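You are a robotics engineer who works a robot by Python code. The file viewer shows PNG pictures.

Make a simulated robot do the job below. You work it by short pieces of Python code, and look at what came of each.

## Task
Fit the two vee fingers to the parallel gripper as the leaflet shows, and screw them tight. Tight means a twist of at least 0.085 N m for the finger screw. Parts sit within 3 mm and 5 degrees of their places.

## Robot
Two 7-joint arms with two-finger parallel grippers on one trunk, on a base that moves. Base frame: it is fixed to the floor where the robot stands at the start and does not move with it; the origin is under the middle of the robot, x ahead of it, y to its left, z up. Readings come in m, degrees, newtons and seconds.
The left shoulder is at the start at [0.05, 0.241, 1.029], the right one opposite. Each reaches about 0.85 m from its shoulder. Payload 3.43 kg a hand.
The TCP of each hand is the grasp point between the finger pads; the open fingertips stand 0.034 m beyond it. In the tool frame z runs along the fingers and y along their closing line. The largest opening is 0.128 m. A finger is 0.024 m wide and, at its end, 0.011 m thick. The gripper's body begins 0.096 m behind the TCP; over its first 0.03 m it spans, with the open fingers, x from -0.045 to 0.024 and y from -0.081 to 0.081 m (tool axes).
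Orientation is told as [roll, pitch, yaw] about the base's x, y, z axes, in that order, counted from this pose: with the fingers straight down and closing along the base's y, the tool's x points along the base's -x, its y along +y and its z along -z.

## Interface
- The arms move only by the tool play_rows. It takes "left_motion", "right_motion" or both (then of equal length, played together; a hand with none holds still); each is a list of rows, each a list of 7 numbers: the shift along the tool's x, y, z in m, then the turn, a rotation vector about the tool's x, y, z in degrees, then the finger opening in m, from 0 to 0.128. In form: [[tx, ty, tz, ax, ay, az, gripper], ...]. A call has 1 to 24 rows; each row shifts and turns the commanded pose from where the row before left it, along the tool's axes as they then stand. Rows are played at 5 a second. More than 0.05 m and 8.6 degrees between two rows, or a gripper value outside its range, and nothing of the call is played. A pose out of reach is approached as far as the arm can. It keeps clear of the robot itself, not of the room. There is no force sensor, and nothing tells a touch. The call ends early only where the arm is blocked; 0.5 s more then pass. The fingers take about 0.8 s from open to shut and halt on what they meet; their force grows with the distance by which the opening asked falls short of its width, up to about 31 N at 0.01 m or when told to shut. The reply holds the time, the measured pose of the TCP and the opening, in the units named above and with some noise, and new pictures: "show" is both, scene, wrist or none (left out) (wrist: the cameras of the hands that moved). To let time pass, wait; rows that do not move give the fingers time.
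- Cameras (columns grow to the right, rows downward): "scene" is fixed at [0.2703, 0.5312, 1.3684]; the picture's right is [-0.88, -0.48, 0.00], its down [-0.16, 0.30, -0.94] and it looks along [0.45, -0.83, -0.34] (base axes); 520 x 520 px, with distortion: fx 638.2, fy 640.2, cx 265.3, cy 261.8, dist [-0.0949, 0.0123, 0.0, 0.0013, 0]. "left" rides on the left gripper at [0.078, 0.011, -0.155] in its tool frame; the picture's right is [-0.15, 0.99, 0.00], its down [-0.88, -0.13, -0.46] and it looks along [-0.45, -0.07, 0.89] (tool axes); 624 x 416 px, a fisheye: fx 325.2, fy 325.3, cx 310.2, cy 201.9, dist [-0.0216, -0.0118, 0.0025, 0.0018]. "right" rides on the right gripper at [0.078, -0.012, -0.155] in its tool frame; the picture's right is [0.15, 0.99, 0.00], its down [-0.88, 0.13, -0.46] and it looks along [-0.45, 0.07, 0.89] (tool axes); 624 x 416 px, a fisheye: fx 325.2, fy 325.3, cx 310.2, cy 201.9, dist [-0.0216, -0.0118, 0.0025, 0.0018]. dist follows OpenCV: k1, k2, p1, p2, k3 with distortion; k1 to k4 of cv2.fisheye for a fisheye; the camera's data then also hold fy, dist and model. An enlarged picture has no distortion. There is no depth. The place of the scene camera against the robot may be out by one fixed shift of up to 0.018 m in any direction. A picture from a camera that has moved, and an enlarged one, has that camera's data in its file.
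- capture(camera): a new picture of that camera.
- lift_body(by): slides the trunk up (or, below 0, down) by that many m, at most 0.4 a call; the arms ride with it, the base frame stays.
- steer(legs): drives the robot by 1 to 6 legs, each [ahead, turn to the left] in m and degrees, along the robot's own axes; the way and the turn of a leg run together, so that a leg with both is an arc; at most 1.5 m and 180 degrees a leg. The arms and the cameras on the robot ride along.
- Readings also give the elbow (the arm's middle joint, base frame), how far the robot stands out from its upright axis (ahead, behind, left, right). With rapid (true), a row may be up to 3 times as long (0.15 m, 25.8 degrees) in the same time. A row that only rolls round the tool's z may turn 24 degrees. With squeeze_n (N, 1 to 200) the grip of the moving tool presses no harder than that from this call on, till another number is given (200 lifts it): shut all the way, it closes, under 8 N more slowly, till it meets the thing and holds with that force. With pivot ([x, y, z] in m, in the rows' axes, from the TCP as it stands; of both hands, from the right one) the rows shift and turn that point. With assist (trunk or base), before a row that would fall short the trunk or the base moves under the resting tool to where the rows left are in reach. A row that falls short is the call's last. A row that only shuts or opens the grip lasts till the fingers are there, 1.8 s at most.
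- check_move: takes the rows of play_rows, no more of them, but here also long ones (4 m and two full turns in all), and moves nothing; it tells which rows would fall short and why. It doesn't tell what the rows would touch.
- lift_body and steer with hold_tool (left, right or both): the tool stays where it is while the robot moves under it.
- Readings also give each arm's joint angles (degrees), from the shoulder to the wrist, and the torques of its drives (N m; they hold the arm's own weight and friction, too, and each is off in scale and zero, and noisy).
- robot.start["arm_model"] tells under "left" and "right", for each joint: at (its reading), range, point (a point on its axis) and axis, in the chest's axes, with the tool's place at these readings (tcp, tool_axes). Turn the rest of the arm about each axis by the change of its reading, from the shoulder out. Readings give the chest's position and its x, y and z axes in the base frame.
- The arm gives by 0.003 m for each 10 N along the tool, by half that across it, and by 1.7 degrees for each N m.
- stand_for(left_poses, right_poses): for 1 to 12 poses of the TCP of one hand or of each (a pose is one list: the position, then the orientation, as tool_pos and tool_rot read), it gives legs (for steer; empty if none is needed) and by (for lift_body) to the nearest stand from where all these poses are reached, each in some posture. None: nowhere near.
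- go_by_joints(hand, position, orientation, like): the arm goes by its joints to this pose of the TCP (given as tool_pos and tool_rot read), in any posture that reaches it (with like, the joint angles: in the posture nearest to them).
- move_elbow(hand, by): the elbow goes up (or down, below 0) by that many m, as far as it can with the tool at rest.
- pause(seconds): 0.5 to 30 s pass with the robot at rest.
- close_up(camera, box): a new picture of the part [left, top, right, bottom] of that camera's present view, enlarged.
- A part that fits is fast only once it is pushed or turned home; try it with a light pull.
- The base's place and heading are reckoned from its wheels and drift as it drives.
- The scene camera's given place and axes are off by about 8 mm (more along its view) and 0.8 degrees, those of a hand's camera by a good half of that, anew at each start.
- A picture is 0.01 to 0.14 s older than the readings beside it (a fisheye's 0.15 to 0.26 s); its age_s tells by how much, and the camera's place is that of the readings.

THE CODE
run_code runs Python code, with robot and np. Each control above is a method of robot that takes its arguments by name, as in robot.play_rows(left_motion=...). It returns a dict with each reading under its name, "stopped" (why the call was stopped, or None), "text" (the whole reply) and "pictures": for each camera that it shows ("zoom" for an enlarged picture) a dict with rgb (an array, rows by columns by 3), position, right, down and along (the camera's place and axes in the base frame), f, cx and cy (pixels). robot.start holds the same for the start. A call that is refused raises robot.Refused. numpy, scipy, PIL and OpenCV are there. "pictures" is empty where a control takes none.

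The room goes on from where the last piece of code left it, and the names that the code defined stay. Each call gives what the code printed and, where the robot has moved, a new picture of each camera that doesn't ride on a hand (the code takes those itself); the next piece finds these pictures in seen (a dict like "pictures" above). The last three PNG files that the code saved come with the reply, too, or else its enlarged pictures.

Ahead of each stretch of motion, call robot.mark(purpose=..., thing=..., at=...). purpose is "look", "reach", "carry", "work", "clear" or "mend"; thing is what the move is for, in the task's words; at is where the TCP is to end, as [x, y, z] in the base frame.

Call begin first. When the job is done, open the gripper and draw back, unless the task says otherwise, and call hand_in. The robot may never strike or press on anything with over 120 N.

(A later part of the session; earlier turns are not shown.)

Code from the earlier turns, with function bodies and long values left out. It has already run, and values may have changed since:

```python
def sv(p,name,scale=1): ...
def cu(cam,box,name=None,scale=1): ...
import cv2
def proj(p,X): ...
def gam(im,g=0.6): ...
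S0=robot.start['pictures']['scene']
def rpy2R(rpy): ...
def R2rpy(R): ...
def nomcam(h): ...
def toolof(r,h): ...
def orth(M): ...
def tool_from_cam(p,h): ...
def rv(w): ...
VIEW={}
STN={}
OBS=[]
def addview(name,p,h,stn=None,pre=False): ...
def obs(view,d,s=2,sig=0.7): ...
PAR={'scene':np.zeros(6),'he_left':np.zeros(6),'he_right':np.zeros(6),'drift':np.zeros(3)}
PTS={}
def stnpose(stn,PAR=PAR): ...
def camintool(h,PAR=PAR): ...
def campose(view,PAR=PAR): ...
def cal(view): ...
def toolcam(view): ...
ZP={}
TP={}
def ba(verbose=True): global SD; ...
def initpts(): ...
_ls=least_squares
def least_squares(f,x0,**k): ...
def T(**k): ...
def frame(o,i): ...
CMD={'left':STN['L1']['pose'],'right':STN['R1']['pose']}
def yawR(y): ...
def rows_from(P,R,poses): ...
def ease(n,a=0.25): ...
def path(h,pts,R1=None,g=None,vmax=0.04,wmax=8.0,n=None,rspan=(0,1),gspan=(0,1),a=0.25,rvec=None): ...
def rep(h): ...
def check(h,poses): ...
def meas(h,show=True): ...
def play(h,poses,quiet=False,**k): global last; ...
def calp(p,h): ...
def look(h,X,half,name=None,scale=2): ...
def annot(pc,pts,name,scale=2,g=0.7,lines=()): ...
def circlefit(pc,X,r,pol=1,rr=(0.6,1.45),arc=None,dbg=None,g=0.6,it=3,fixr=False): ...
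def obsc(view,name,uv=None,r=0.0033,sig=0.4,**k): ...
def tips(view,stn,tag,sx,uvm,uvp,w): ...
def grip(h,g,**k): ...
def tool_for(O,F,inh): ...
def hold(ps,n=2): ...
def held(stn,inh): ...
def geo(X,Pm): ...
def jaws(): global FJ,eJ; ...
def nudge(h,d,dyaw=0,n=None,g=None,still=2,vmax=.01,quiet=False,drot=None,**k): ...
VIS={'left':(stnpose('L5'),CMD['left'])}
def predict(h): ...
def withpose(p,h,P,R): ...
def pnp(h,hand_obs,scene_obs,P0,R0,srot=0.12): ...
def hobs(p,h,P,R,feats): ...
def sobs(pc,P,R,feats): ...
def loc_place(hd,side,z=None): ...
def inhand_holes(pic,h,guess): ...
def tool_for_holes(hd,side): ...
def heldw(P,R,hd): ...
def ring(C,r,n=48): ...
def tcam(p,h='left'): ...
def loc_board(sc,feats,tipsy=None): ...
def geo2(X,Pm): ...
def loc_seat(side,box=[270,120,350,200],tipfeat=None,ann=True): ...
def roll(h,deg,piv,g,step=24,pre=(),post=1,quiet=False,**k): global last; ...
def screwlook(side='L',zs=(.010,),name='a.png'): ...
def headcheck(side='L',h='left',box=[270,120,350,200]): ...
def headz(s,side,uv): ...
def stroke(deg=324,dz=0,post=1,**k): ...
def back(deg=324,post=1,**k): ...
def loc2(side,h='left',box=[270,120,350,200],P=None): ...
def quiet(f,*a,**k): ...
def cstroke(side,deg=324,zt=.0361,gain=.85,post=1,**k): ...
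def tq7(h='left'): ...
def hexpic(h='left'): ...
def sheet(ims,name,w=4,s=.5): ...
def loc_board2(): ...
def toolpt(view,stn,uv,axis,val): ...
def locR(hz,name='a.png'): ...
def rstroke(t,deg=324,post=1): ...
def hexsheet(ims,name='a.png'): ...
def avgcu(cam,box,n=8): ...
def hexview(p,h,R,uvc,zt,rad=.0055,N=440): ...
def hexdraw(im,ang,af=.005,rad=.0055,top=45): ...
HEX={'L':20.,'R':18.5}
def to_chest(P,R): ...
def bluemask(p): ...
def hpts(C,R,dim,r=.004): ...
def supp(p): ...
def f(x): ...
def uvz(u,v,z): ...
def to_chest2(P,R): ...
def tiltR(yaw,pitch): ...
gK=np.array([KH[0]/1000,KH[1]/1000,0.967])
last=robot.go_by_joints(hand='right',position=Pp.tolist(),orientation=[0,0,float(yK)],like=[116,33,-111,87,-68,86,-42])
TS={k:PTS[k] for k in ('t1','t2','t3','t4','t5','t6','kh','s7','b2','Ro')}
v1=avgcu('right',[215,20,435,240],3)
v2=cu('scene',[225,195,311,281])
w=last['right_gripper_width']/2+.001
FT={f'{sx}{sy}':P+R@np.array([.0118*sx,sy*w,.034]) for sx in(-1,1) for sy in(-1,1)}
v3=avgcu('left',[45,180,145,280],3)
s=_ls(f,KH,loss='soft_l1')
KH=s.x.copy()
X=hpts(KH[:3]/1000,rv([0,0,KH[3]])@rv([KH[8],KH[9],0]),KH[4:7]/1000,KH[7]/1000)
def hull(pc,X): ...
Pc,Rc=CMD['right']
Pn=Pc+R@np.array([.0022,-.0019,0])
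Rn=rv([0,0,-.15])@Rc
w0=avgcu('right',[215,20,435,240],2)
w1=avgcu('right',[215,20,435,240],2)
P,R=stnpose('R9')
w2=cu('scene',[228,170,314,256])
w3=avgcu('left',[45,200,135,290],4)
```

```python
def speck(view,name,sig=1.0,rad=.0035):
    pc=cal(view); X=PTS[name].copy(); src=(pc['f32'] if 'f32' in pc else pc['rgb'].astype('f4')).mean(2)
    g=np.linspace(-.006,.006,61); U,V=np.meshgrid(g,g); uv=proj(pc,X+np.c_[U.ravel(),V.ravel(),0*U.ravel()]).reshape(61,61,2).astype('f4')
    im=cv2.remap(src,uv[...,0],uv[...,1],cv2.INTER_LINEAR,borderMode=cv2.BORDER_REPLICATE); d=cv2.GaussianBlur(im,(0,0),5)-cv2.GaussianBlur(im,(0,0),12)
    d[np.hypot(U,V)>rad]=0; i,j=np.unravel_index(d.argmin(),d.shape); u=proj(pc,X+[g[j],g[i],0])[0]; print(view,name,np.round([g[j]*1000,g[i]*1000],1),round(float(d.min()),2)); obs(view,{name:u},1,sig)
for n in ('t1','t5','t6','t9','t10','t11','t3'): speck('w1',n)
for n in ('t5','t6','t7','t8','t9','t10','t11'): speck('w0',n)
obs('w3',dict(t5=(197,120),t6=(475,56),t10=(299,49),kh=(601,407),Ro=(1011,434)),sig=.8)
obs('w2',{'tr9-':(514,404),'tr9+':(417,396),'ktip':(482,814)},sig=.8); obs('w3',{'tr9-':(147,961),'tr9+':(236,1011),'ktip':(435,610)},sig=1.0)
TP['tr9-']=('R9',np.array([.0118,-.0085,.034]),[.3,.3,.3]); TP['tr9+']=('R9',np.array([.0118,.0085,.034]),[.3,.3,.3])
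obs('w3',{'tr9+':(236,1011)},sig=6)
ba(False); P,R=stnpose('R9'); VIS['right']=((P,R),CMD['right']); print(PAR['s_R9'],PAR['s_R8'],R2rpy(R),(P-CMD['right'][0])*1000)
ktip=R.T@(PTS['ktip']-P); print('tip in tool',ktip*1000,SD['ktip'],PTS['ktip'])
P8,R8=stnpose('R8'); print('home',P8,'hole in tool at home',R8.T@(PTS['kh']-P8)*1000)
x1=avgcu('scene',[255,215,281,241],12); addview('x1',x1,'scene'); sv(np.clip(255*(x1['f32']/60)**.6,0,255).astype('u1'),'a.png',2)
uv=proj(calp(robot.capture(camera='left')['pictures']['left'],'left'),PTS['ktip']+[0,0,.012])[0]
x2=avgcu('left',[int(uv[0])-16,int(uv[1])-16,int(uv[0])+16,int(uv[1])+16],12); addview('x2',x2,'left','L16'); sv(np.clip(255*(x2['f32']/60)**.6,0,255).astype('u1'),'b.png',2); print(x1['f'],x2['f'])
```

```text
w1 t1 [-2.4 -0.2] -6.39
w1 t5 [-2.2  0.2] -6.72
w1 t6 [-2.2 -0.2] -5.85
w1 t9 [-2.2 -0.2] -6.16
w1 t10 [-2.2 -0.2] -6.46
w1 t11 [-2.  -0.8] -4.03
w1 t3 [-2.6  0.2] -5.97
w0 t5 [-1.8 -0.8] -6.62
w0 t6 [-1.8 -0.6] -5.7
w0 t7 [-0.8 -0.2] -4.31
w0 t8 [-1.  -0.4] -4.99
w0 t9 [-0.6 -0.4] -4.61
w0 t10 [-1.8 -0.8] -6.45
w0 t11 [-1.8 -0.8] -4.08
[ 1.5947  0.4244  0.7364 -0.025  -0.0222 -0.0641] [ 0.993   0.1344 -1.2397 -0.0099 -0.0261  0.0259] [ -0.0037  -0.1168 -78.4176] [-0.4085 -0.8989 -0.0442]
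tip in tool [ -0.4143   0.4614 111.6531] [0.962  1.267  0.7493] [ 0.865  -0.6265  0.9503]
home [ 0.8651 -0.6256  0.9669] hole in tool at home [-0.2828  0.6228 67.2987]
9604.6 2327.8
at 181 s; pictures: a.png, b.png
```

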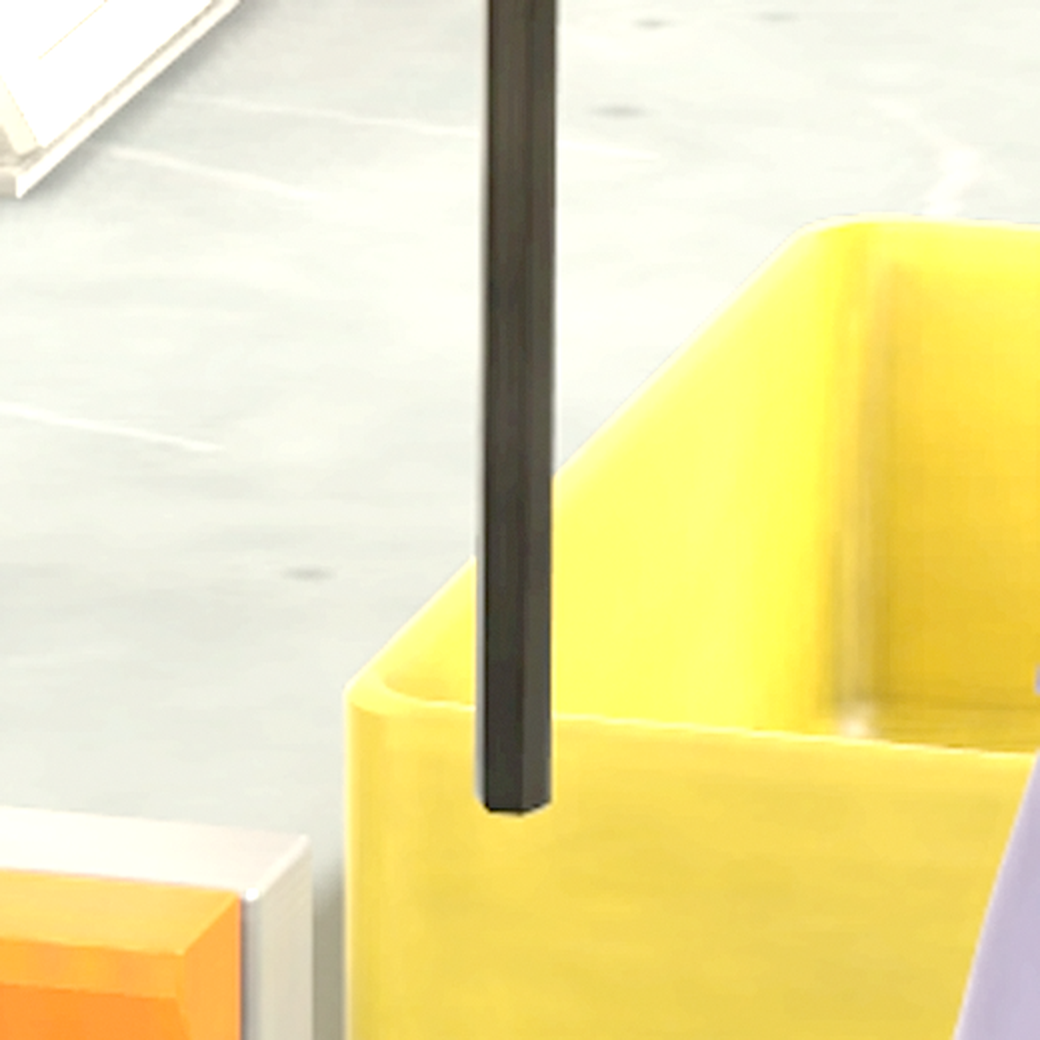

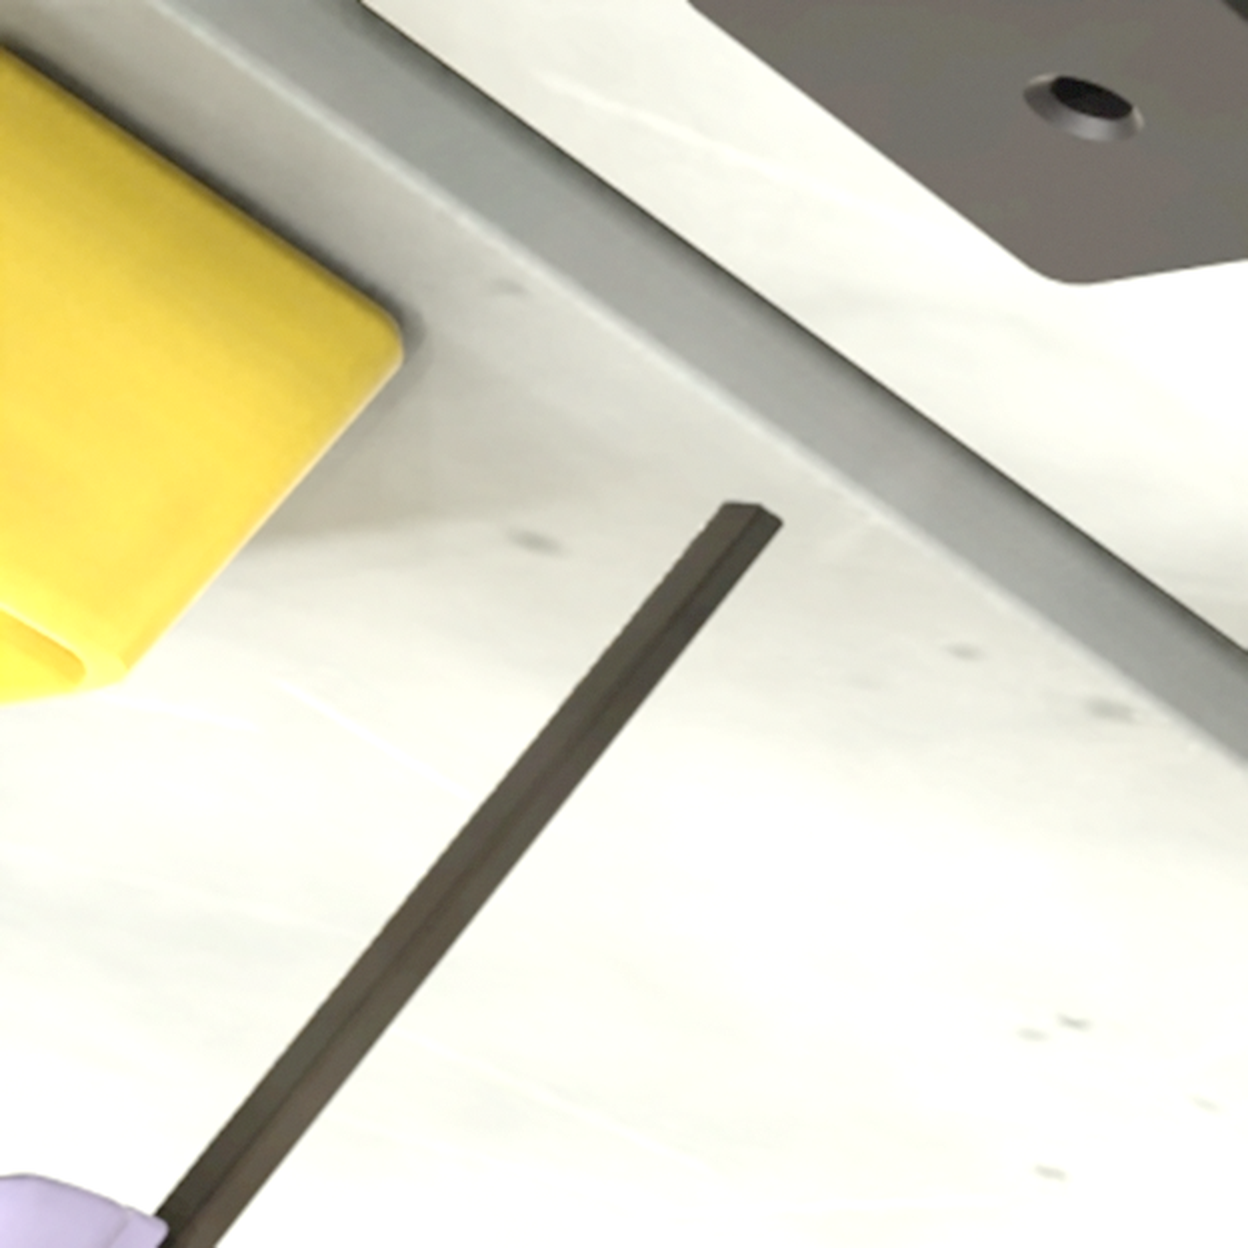

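```python
SL=np.r_[PTS['hL'][:2],PTS['Lm'][2]+.0058]; SR=np.r_[PTS['hR'][:2],PTS['Lm'][2]+.0058]; print(SL,SR)
yL=HEX['L']-90
Rt=yawR(yL); pre=SL+[0,0,.007]-Rt@ktip-np.array([-.0004,-.0009,0])
P0=CMD['right'][0]
pp=path('right',[[P0[0]-.025,P0[1]+.06,1.125],[0.80,-0.46,1.148],[pre[0],pre[1],1.15],pre],Rt,n=19,rspan=(.1,.8),a=.3)
ps=hold(pp,3); print(np.array([p[0]+p[1]@ktip for p in pp])); print(check('right',ps))
```

```text
[ 0.776  -0.3393  0.9631] [ 0.8036 -0.4729  0.9631]
[[ 0.8637 -0.6213  0.9546]
 [ 0.8607 -0.6142  0.962 ]
 [ 0.8566 -0.6042  0.9725]
 [ 0.8511 -0.5912  0.9861]
 [ 0.8439 -0.5735  1.0008]
 [ 0.8356 -0.5525  1.0129]
 [ 0.8269 -0.5298  1.0211]
 [ 0.818  -0.5063  1.0263]
 [ 0.8097 -0.4823  1.0306]
 [ 0.8024 -0.458   1.0339]
 [ 0.7958 -0.4332  1.0361]
 [ 0.7902 -0.4082  1.0372]
 [ 0.7852 -0.383   1.0376]
 [ 0.7803 -0.358   1.0367]
 [ 0.7769 -0.3408  1.0211]
 [ 0.7764 -0.3384  1.0019]
 [ 0.7764 -0.3384  0.9868]
 [ 0.7764 -0.3384  0.9762]
 [ 0.7764 -0.3384  0.9701]]
every row is in reach
at 181 s; pictures: scene
```

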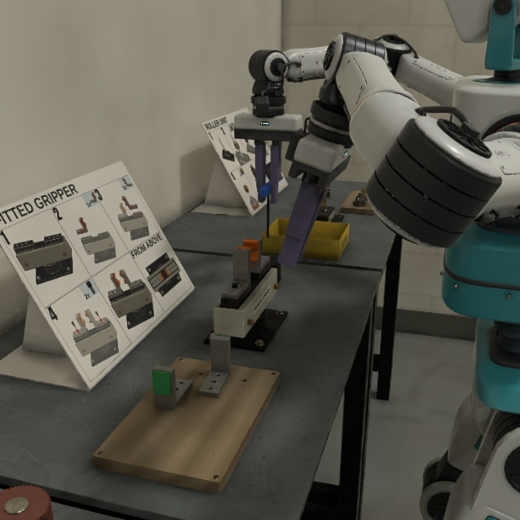

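```python
play('right',ps); p,P,R=meas('right')
def lookavg(h,X,half,n=4):
    p=S0 if h=='scene' else robot.capture(camera=h)['pictures'][h]
    u,v=proj(calp(p,h),X)[0]
    return avgcu(h,[int(round(u-half)),int(round(v-half)),int(round(u+half)),int(round(v+half))],n)
def disp(p): q=dict(p); q['rgb']=np.clip(p['f32'],0,255); return q
y1=lookavg('scene',SL+[0,0,.004],18); addview('y1',y1,'scene'); annot(disp(cal('y1')),{'t':P+R@ktip},'a.png',g=.45,lines=[ring(SL,.0048)])
y2=lookavg('left',SL+[0,0,.004],26); addview('y2',y2,'left','L17'); annot(disp(cal('y2')),{'t':P+R@ktip,'Lo':PTS['Lo'],'Li':PTS['Li']},'b.png',g=.45,lines=[ring(SL,.0048)])
sv(p,'c.png',1.5)
```

```text
right t 185.4 pos [0.7748, -0.3399, 1.0832] rot [0.3, 0.2, -69.9] w 0.015 q [110.5, -14.2, -99.2, 53.4, -65.9, 90.6, -33.5] tq [14.89, 3.77, 3.46, -2.68, 0.09, 0.07, -0.13] chest [0.3382, -0.5426, 1.206]
right cam-derived [ 0.7753 -0.339   1.0817] [  0.33   0.09 -69.79] minus cmd mm [-0.52 -0.82  0.01] deg [ 0.2  -0.28  0.21]
at 185 s; pictures: scene, a.png, b.png, c.png
```

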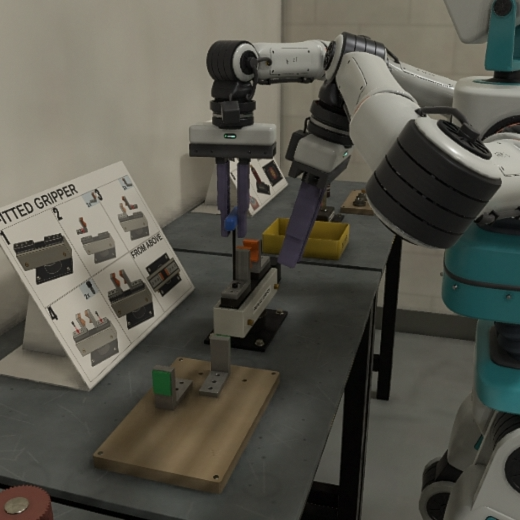

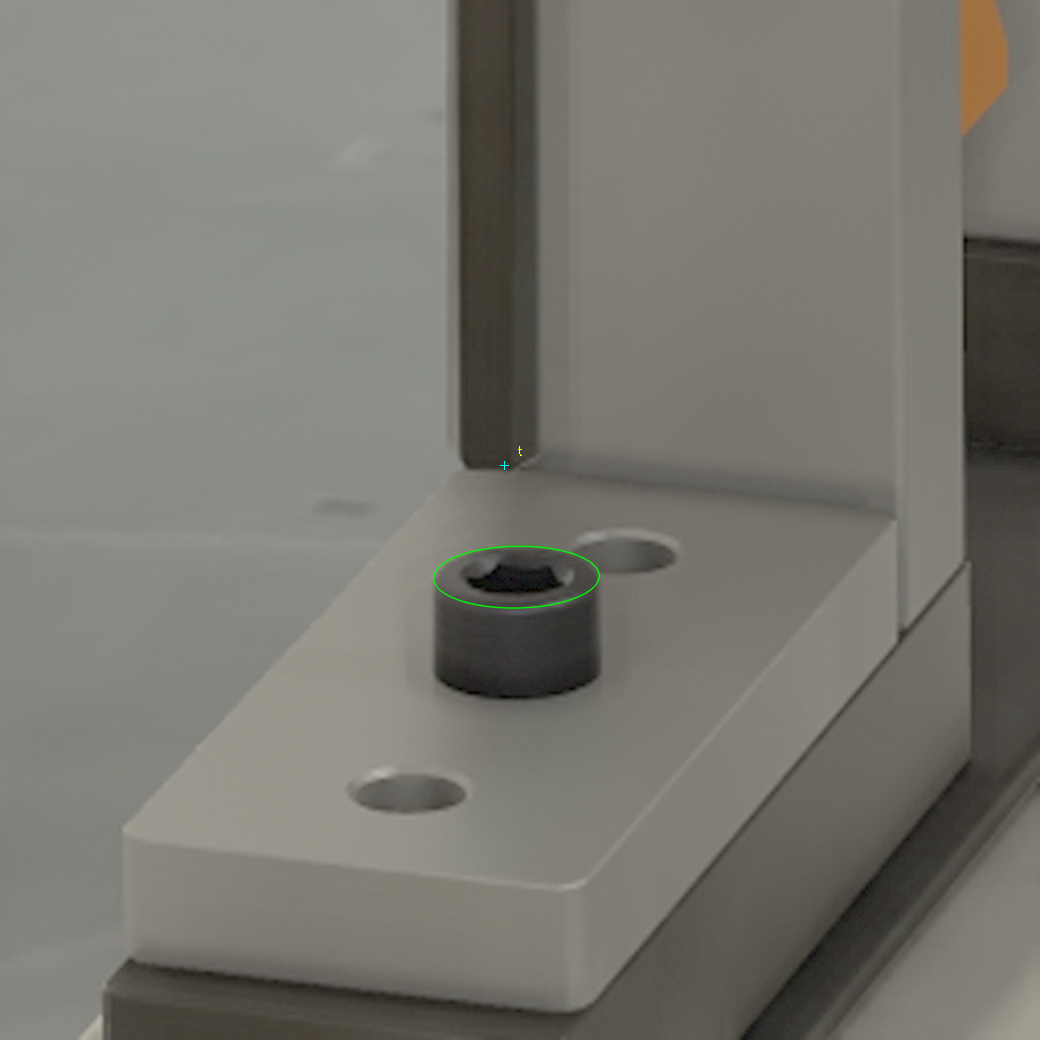

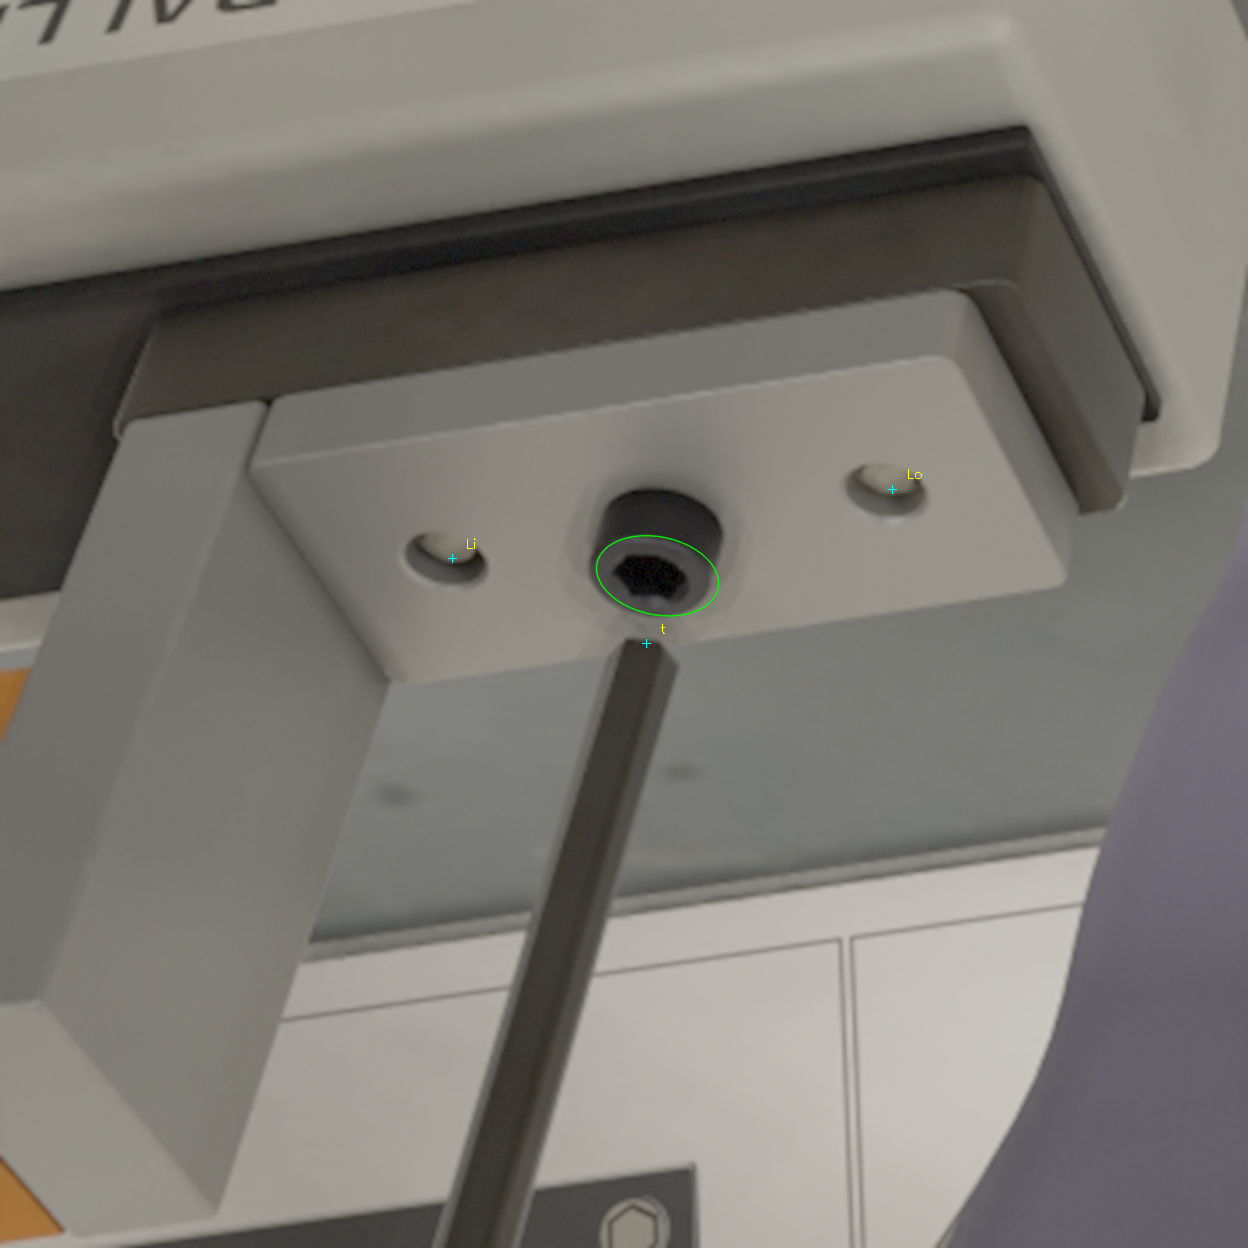

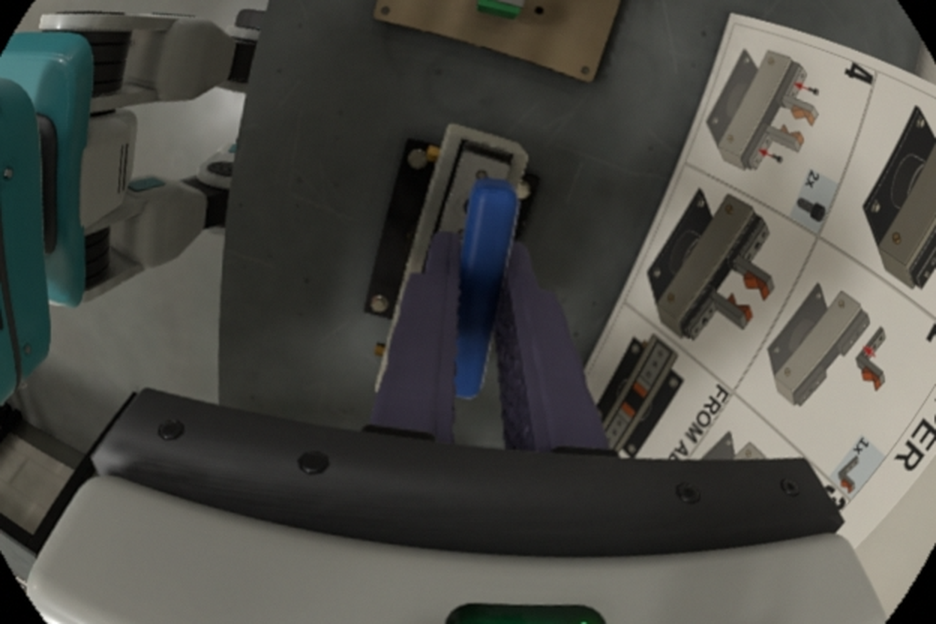

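```python
def reltri(S,items):
    """items: (camera, socket px, tip px) in 2x pictures; gives tip - socket in mm"""
    def f(d): return np.concatenate([(proj(pc,S+d/1000)[0]-proj(pc,S)[0])*2-(np.array(t)-np.array(s)) for pc,s,t in items])
    s=_ls(f,np.zeros(3)); print('tip-socket mm',np.round(s.x,2),'res px',np.round(s.fun,1)); return s.x/1000
d=reltri(SL,[(cal('y1'),(517,577),(493.5,454)),(cal('y2'),(651,577),(643.5,661))])
nudge('right',np.r_[-d[:2]*.9,-(d[2]-.0018)],n=3,still=3)
def tiplook(S,d,names=('a.png','b.png'),ang=None,scene=True):
    out=[]
    for h,half,nm in (('scene',18,names[0]),('left',26,names[1])):
        pc=calp(lookavg(h,S+[0,0,.004],half),h); out.append(pc)
        q=disp(pc); annot(q,{},nm,g=.45)
    return out
cs,cl=tiplook(SL,d)
```

```text
tip-socket mm [1.12 0.74 7.81] res px [-1.4 -1.7 -0.3 -3.1]
right t 186.9 pos [0.7749, -0.3387, 1.0761] rot [0.3, 0.2, -69.9] w 0.015 q [110.0, -13.8, -99.5, 54.6, -66.1, 89.8, -32.9] tq [14.18, 2.88, 3.45, -2.82, 0.02, 0.03, -0.17] chest [0.3382, -0.5426, 1.206]
at 187 s; pictures: scene, a.png, b.png
```

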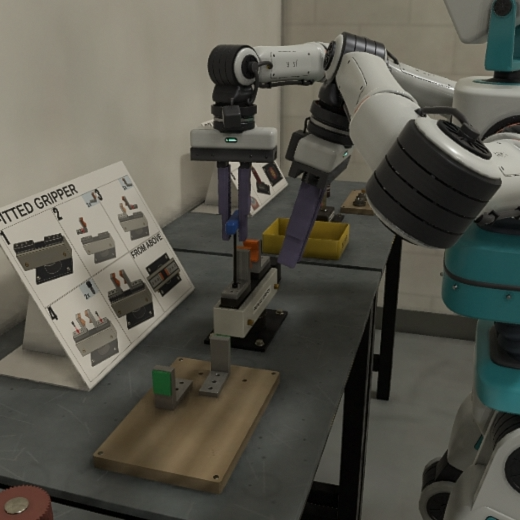

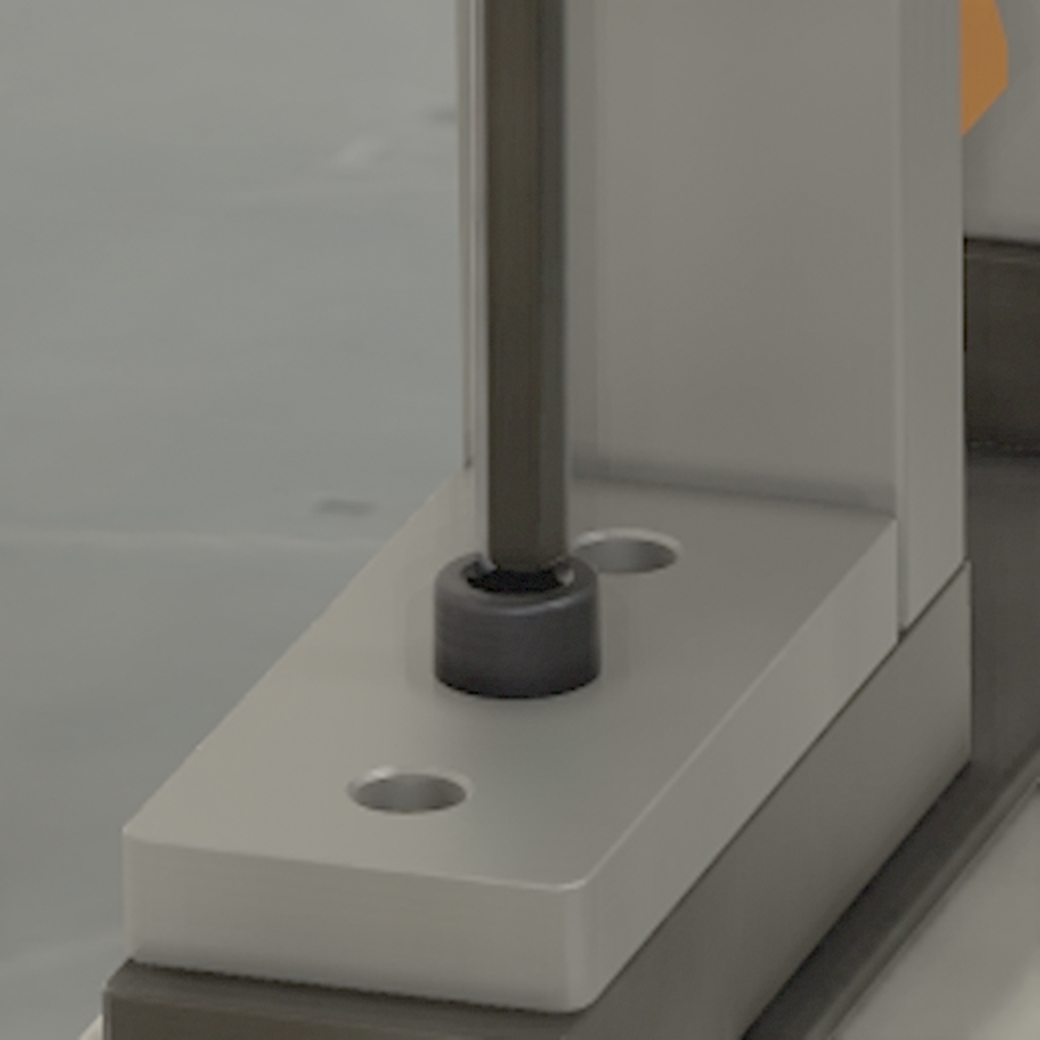

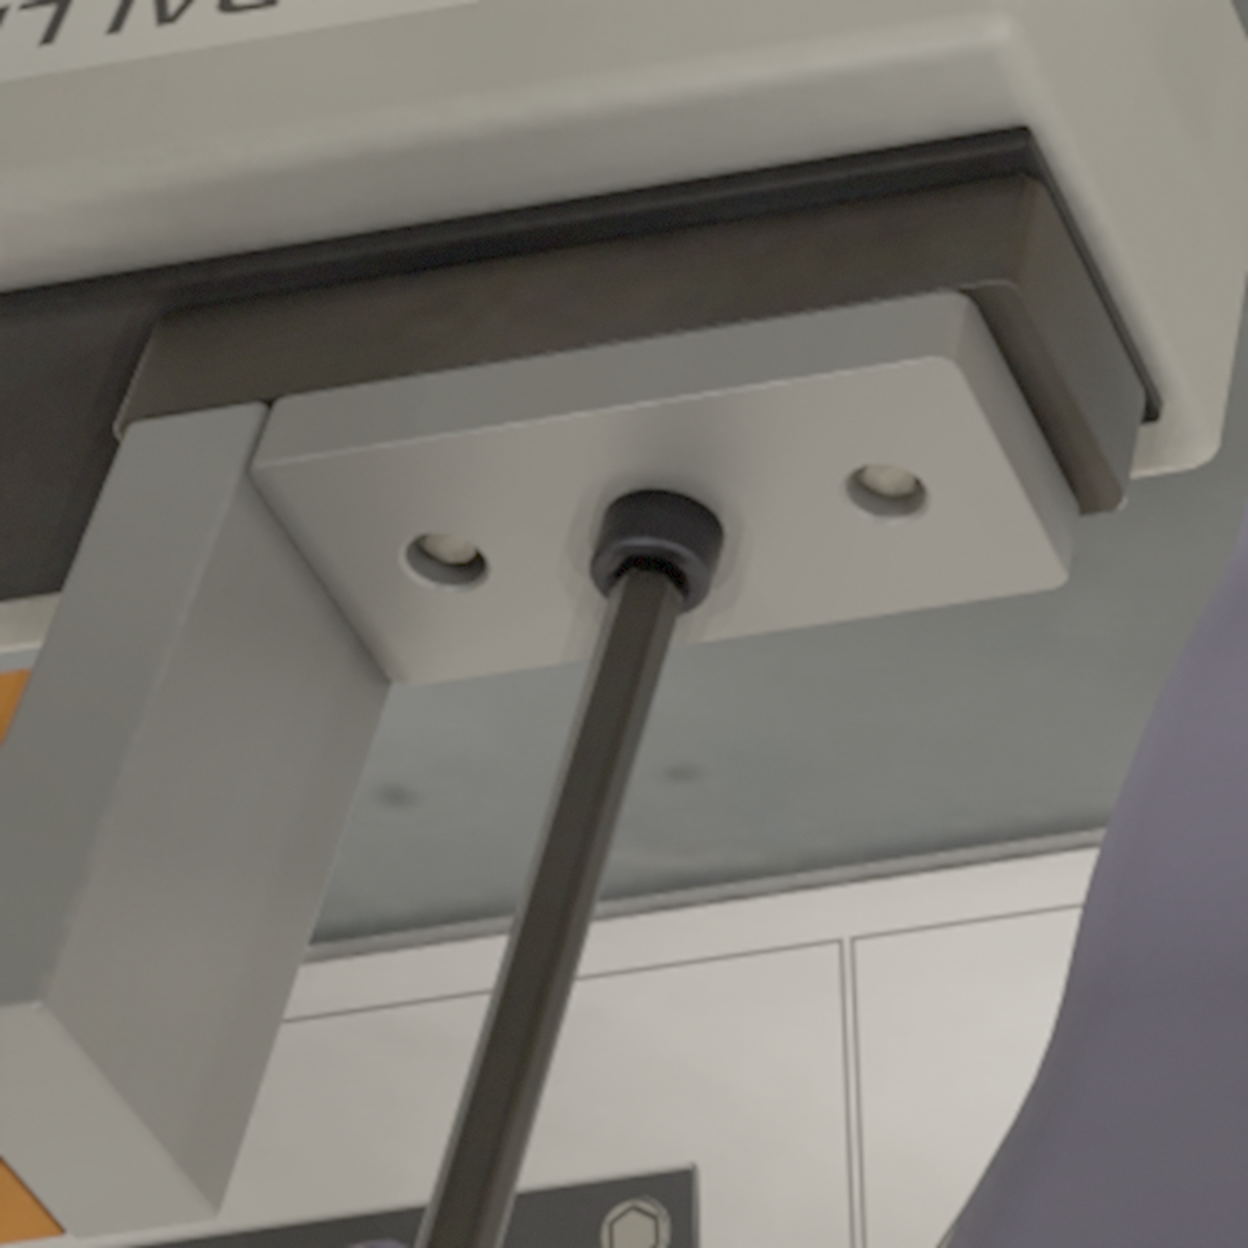

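```python
cs,cl=tiplook(SL,0)
p=robot.capture(camera='right')['pictures']['right']; sv(p,'c.png',2)
```

```text
at 187 s; pictures: a.png, b.png, c.png
```

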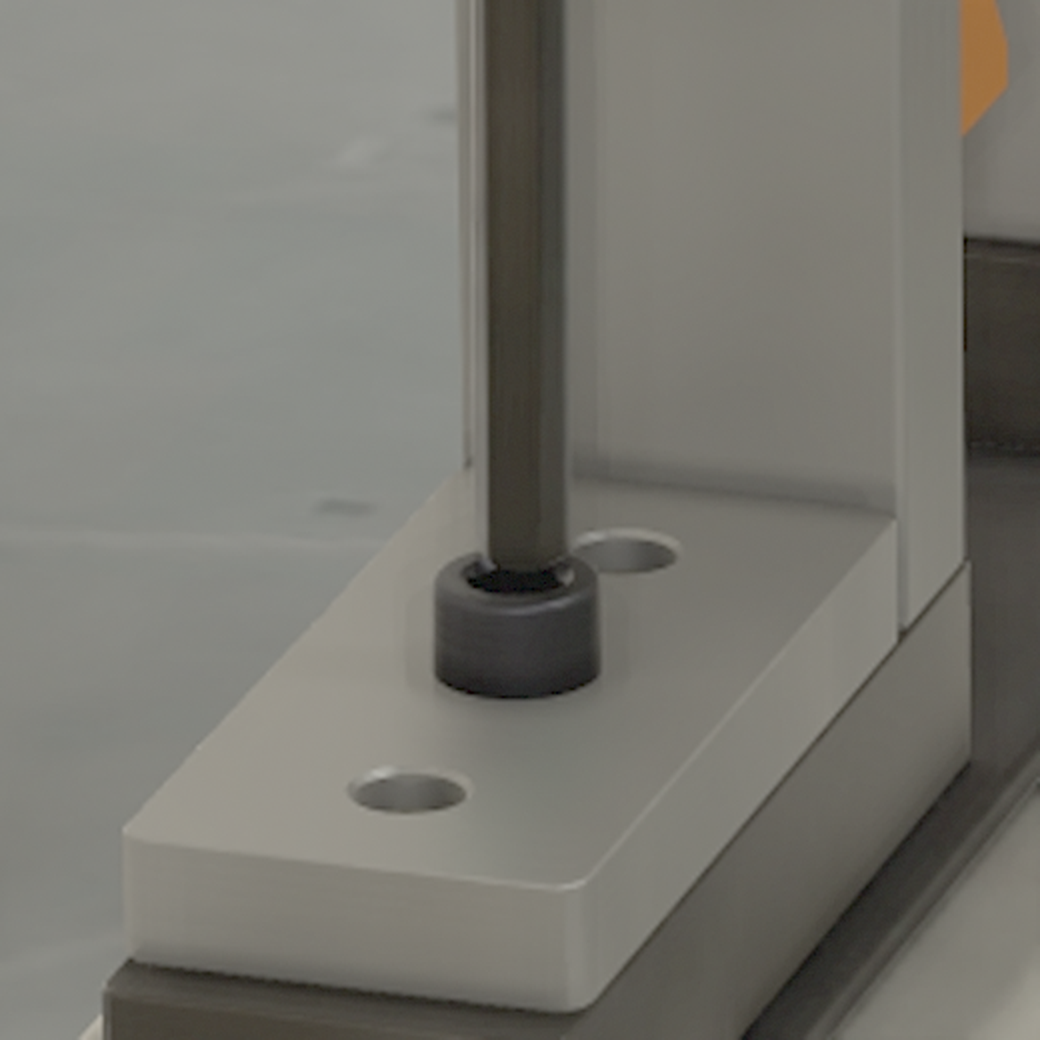

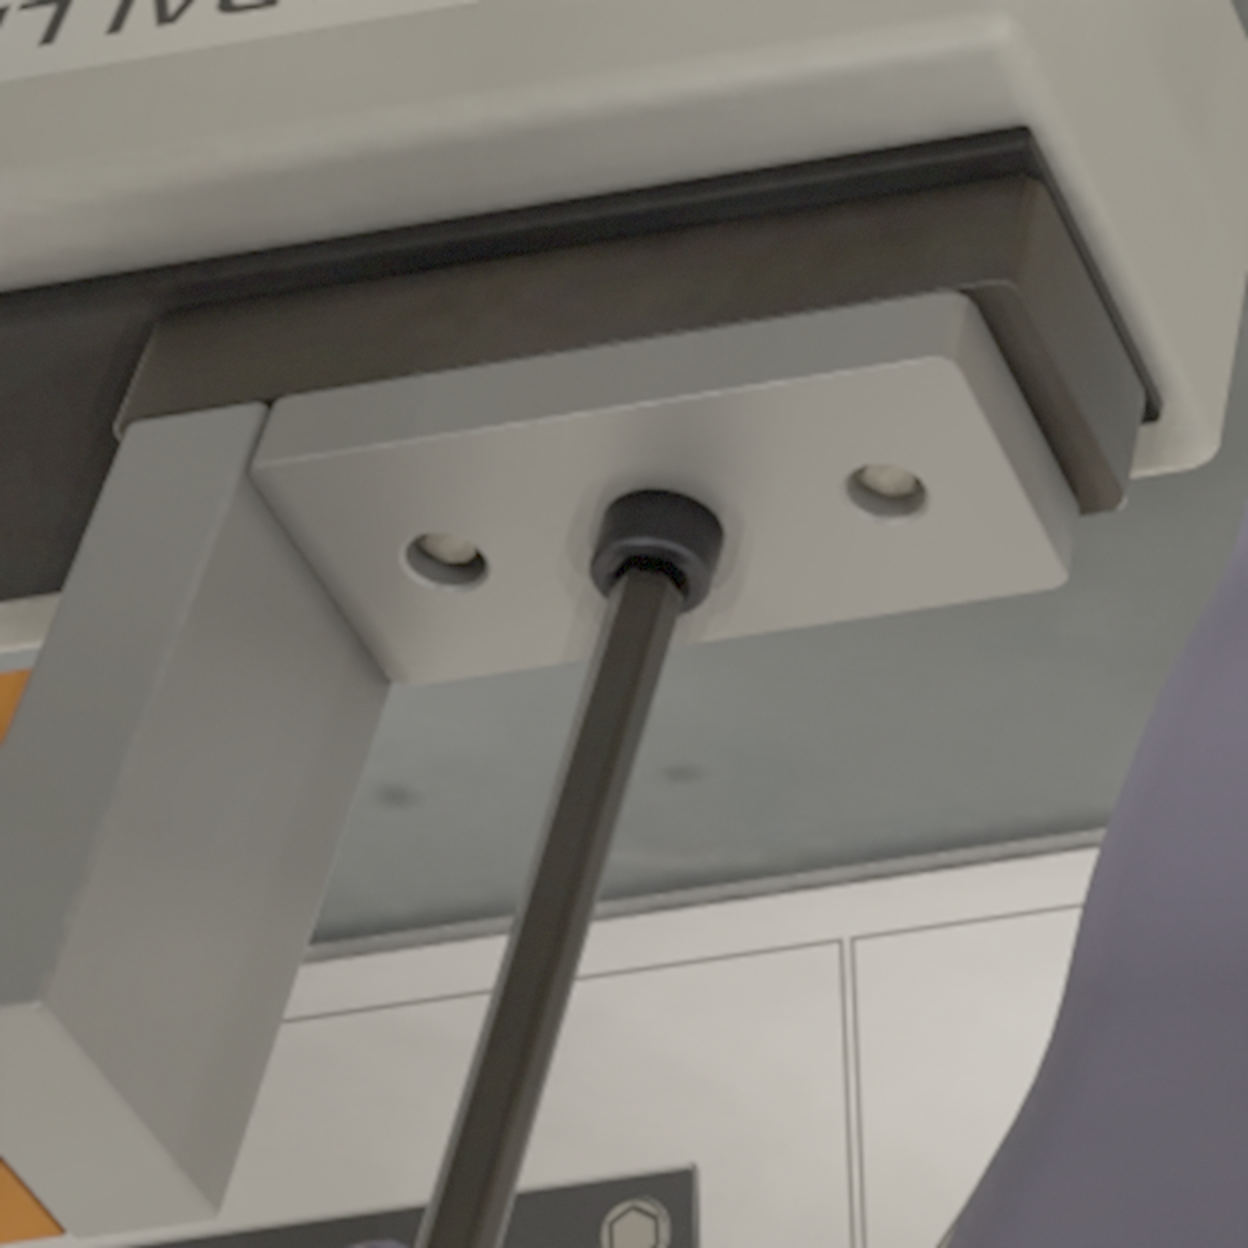

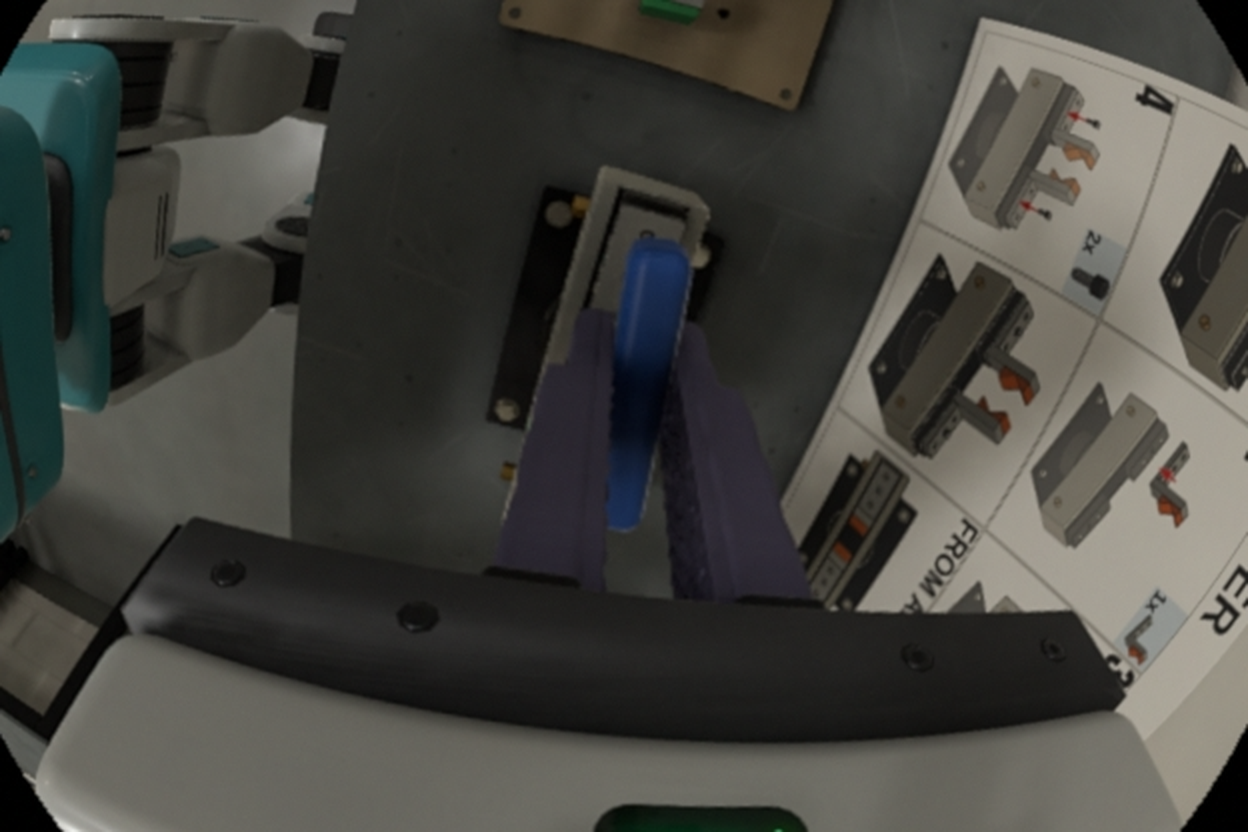

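```python
robot.mark(purpose='work',thing='hex key into the left finger screw',at=(CMD['right'][0]+[0,0,-.0045]).tolist())
nudge('right',[0,0,-.0045],n=4,still=2)
print(CMD['right'][0])
cs,cl=tiplook(SL,0)
```

```text
right t 188.2 pos [0.7749, -0.3385, 1.0738] rot [0.0, -0.2, -70.0] w 0.015 q [109.6, -14.4, -99.7, 53.5, -66.2, 90.1, -33.3] tq [11.89, 1.88, 2.55, -1.35, 0.32, -0.04, -0.13] chest [0.3378, -0.5429, 1.2061]
[ 0.7748 -0.3389  1.0712]
at 188 s; pictures: scene, a.png, b.png
```

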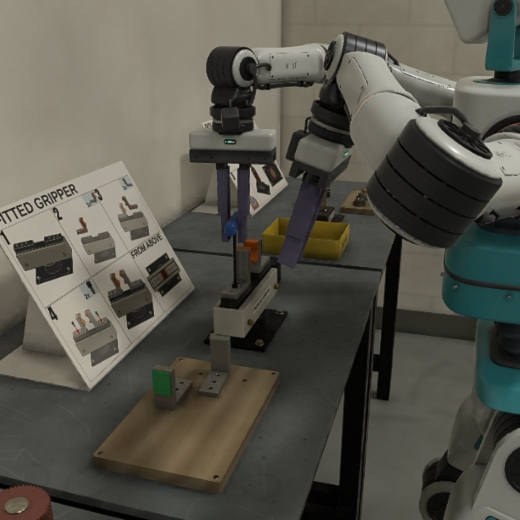

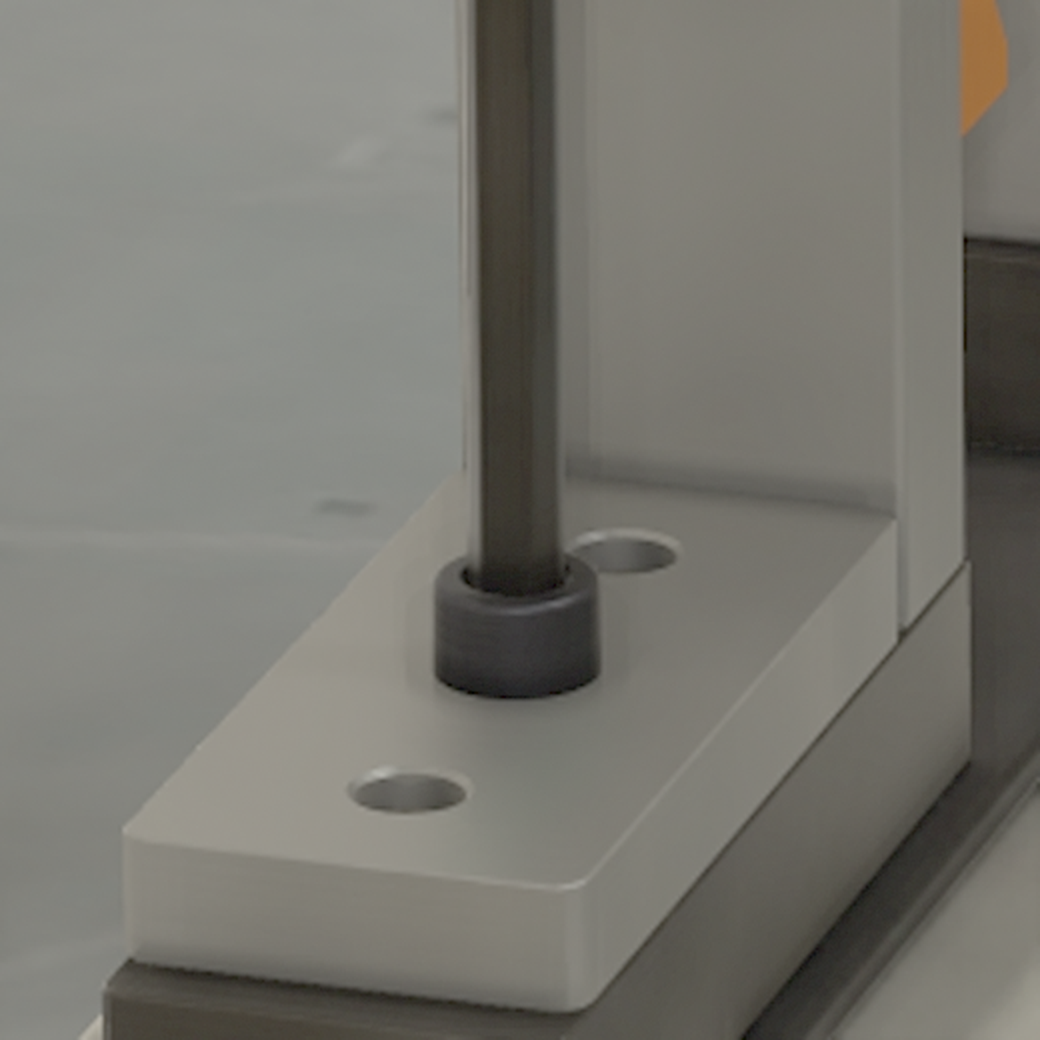

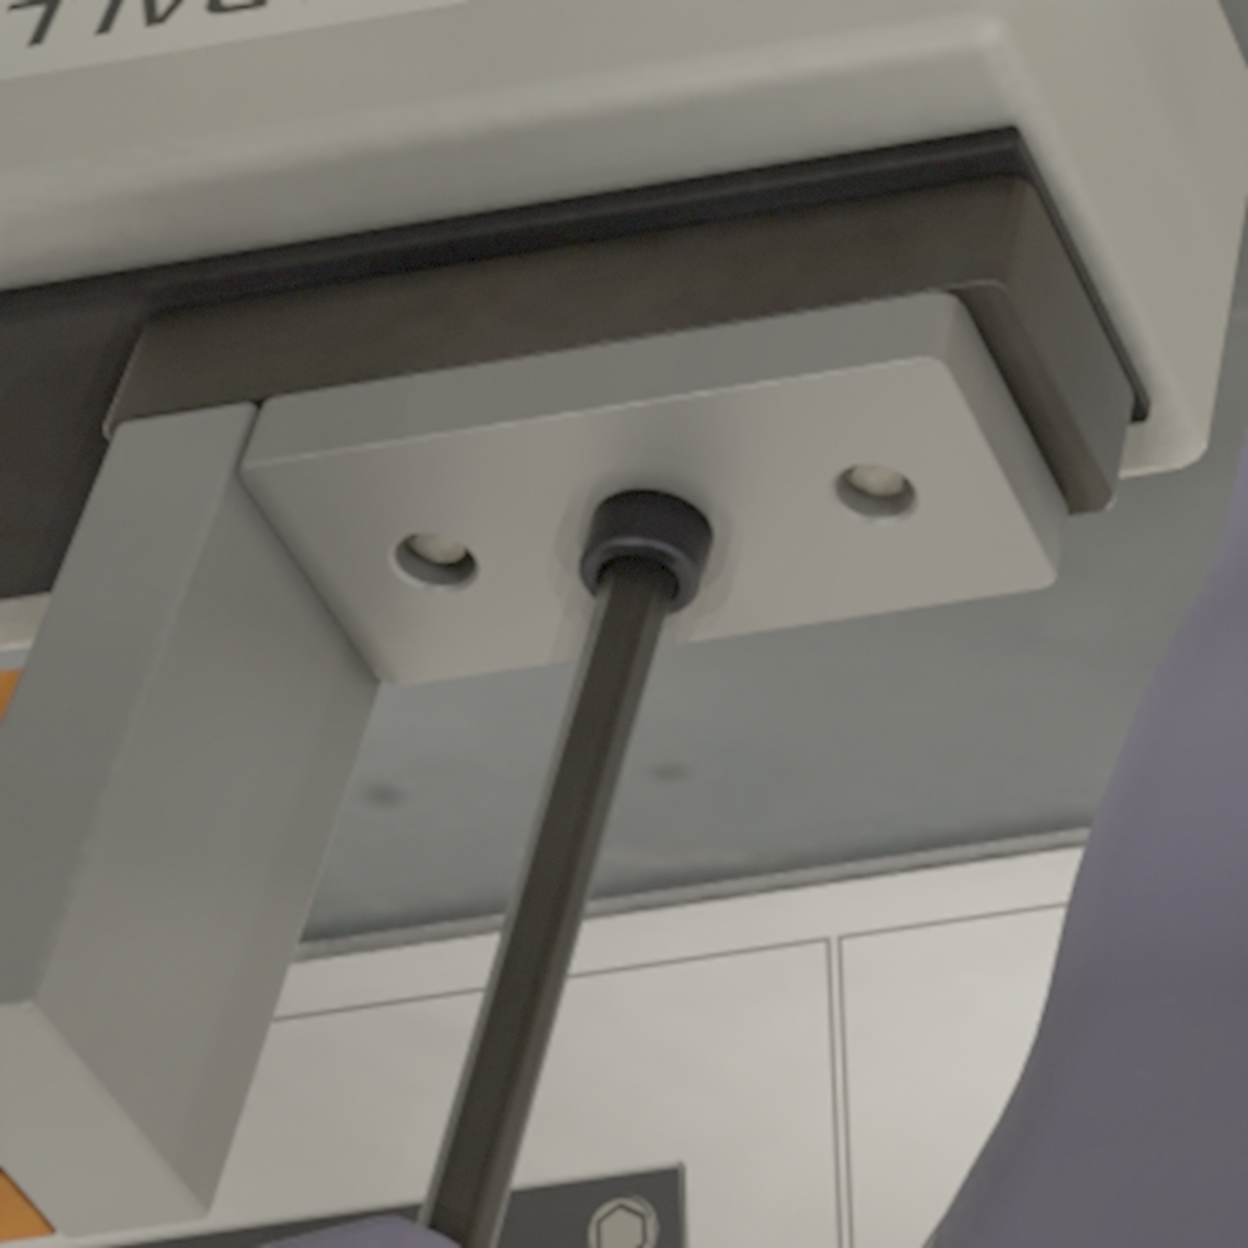

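```python
robot.mark(purpose='work',thing='tighten the left finger screw with the hex key',at=CMD['right'][0].tolist())
kp=np.array([ktip[0],ktip[1],0.0])
def st():
    r=last; print('yaw cmd %.1f'%R2rpy(CMD['right'][1])[2],'pos',r['right_tool_pos'],'rot',r['right_tool_rot'],'w',r['right_gripper_width'],'tq',r['right_joint torques'])
z0=last['right_tool_pos'][2]
for i in range(3):
    roll('right',4,kp,0.0,post=0,quiet=True,squeeze_n=10); st()
    if last['right_gripper_width']>0.0162 or last['right_tool_pos'][2]<z0-.0012 or abs(tq7('right')+.12)>.2: break
cs,cl=tiplook(SL,0)
p=robot.capture(camera='right')['pictures']['right']; sv(p,'c.png',2)
```

```text
yaw cmd -74.0 pos [0.7743, -0.3385, 1.0737] rot [0.5, -0.1, -74.0] w 0.0152 tq [11.45, 2.31, 2.4, -1.55, 0.29, 0.19, -0.14]
yaw cmd -78.0 pos [0.7756, -0.3383, 1.0729] rot [0.1, -0.3, -77.9] w 0.0152 tq [11.42, 1.61, 2.49, -1.55, 0.41, 0.06, -0.07]
yaw cmd -82.0 pos [0.7748, -0.3387, 1.0736] rot [0.3, 0.1, -82.1] w 0.0152 tq [12.3, 1.88, 2.22, -1.7, 0.05, 0.05, -0.08]
at 190 s; pictures: scene, a.png, b.png, c.png
```

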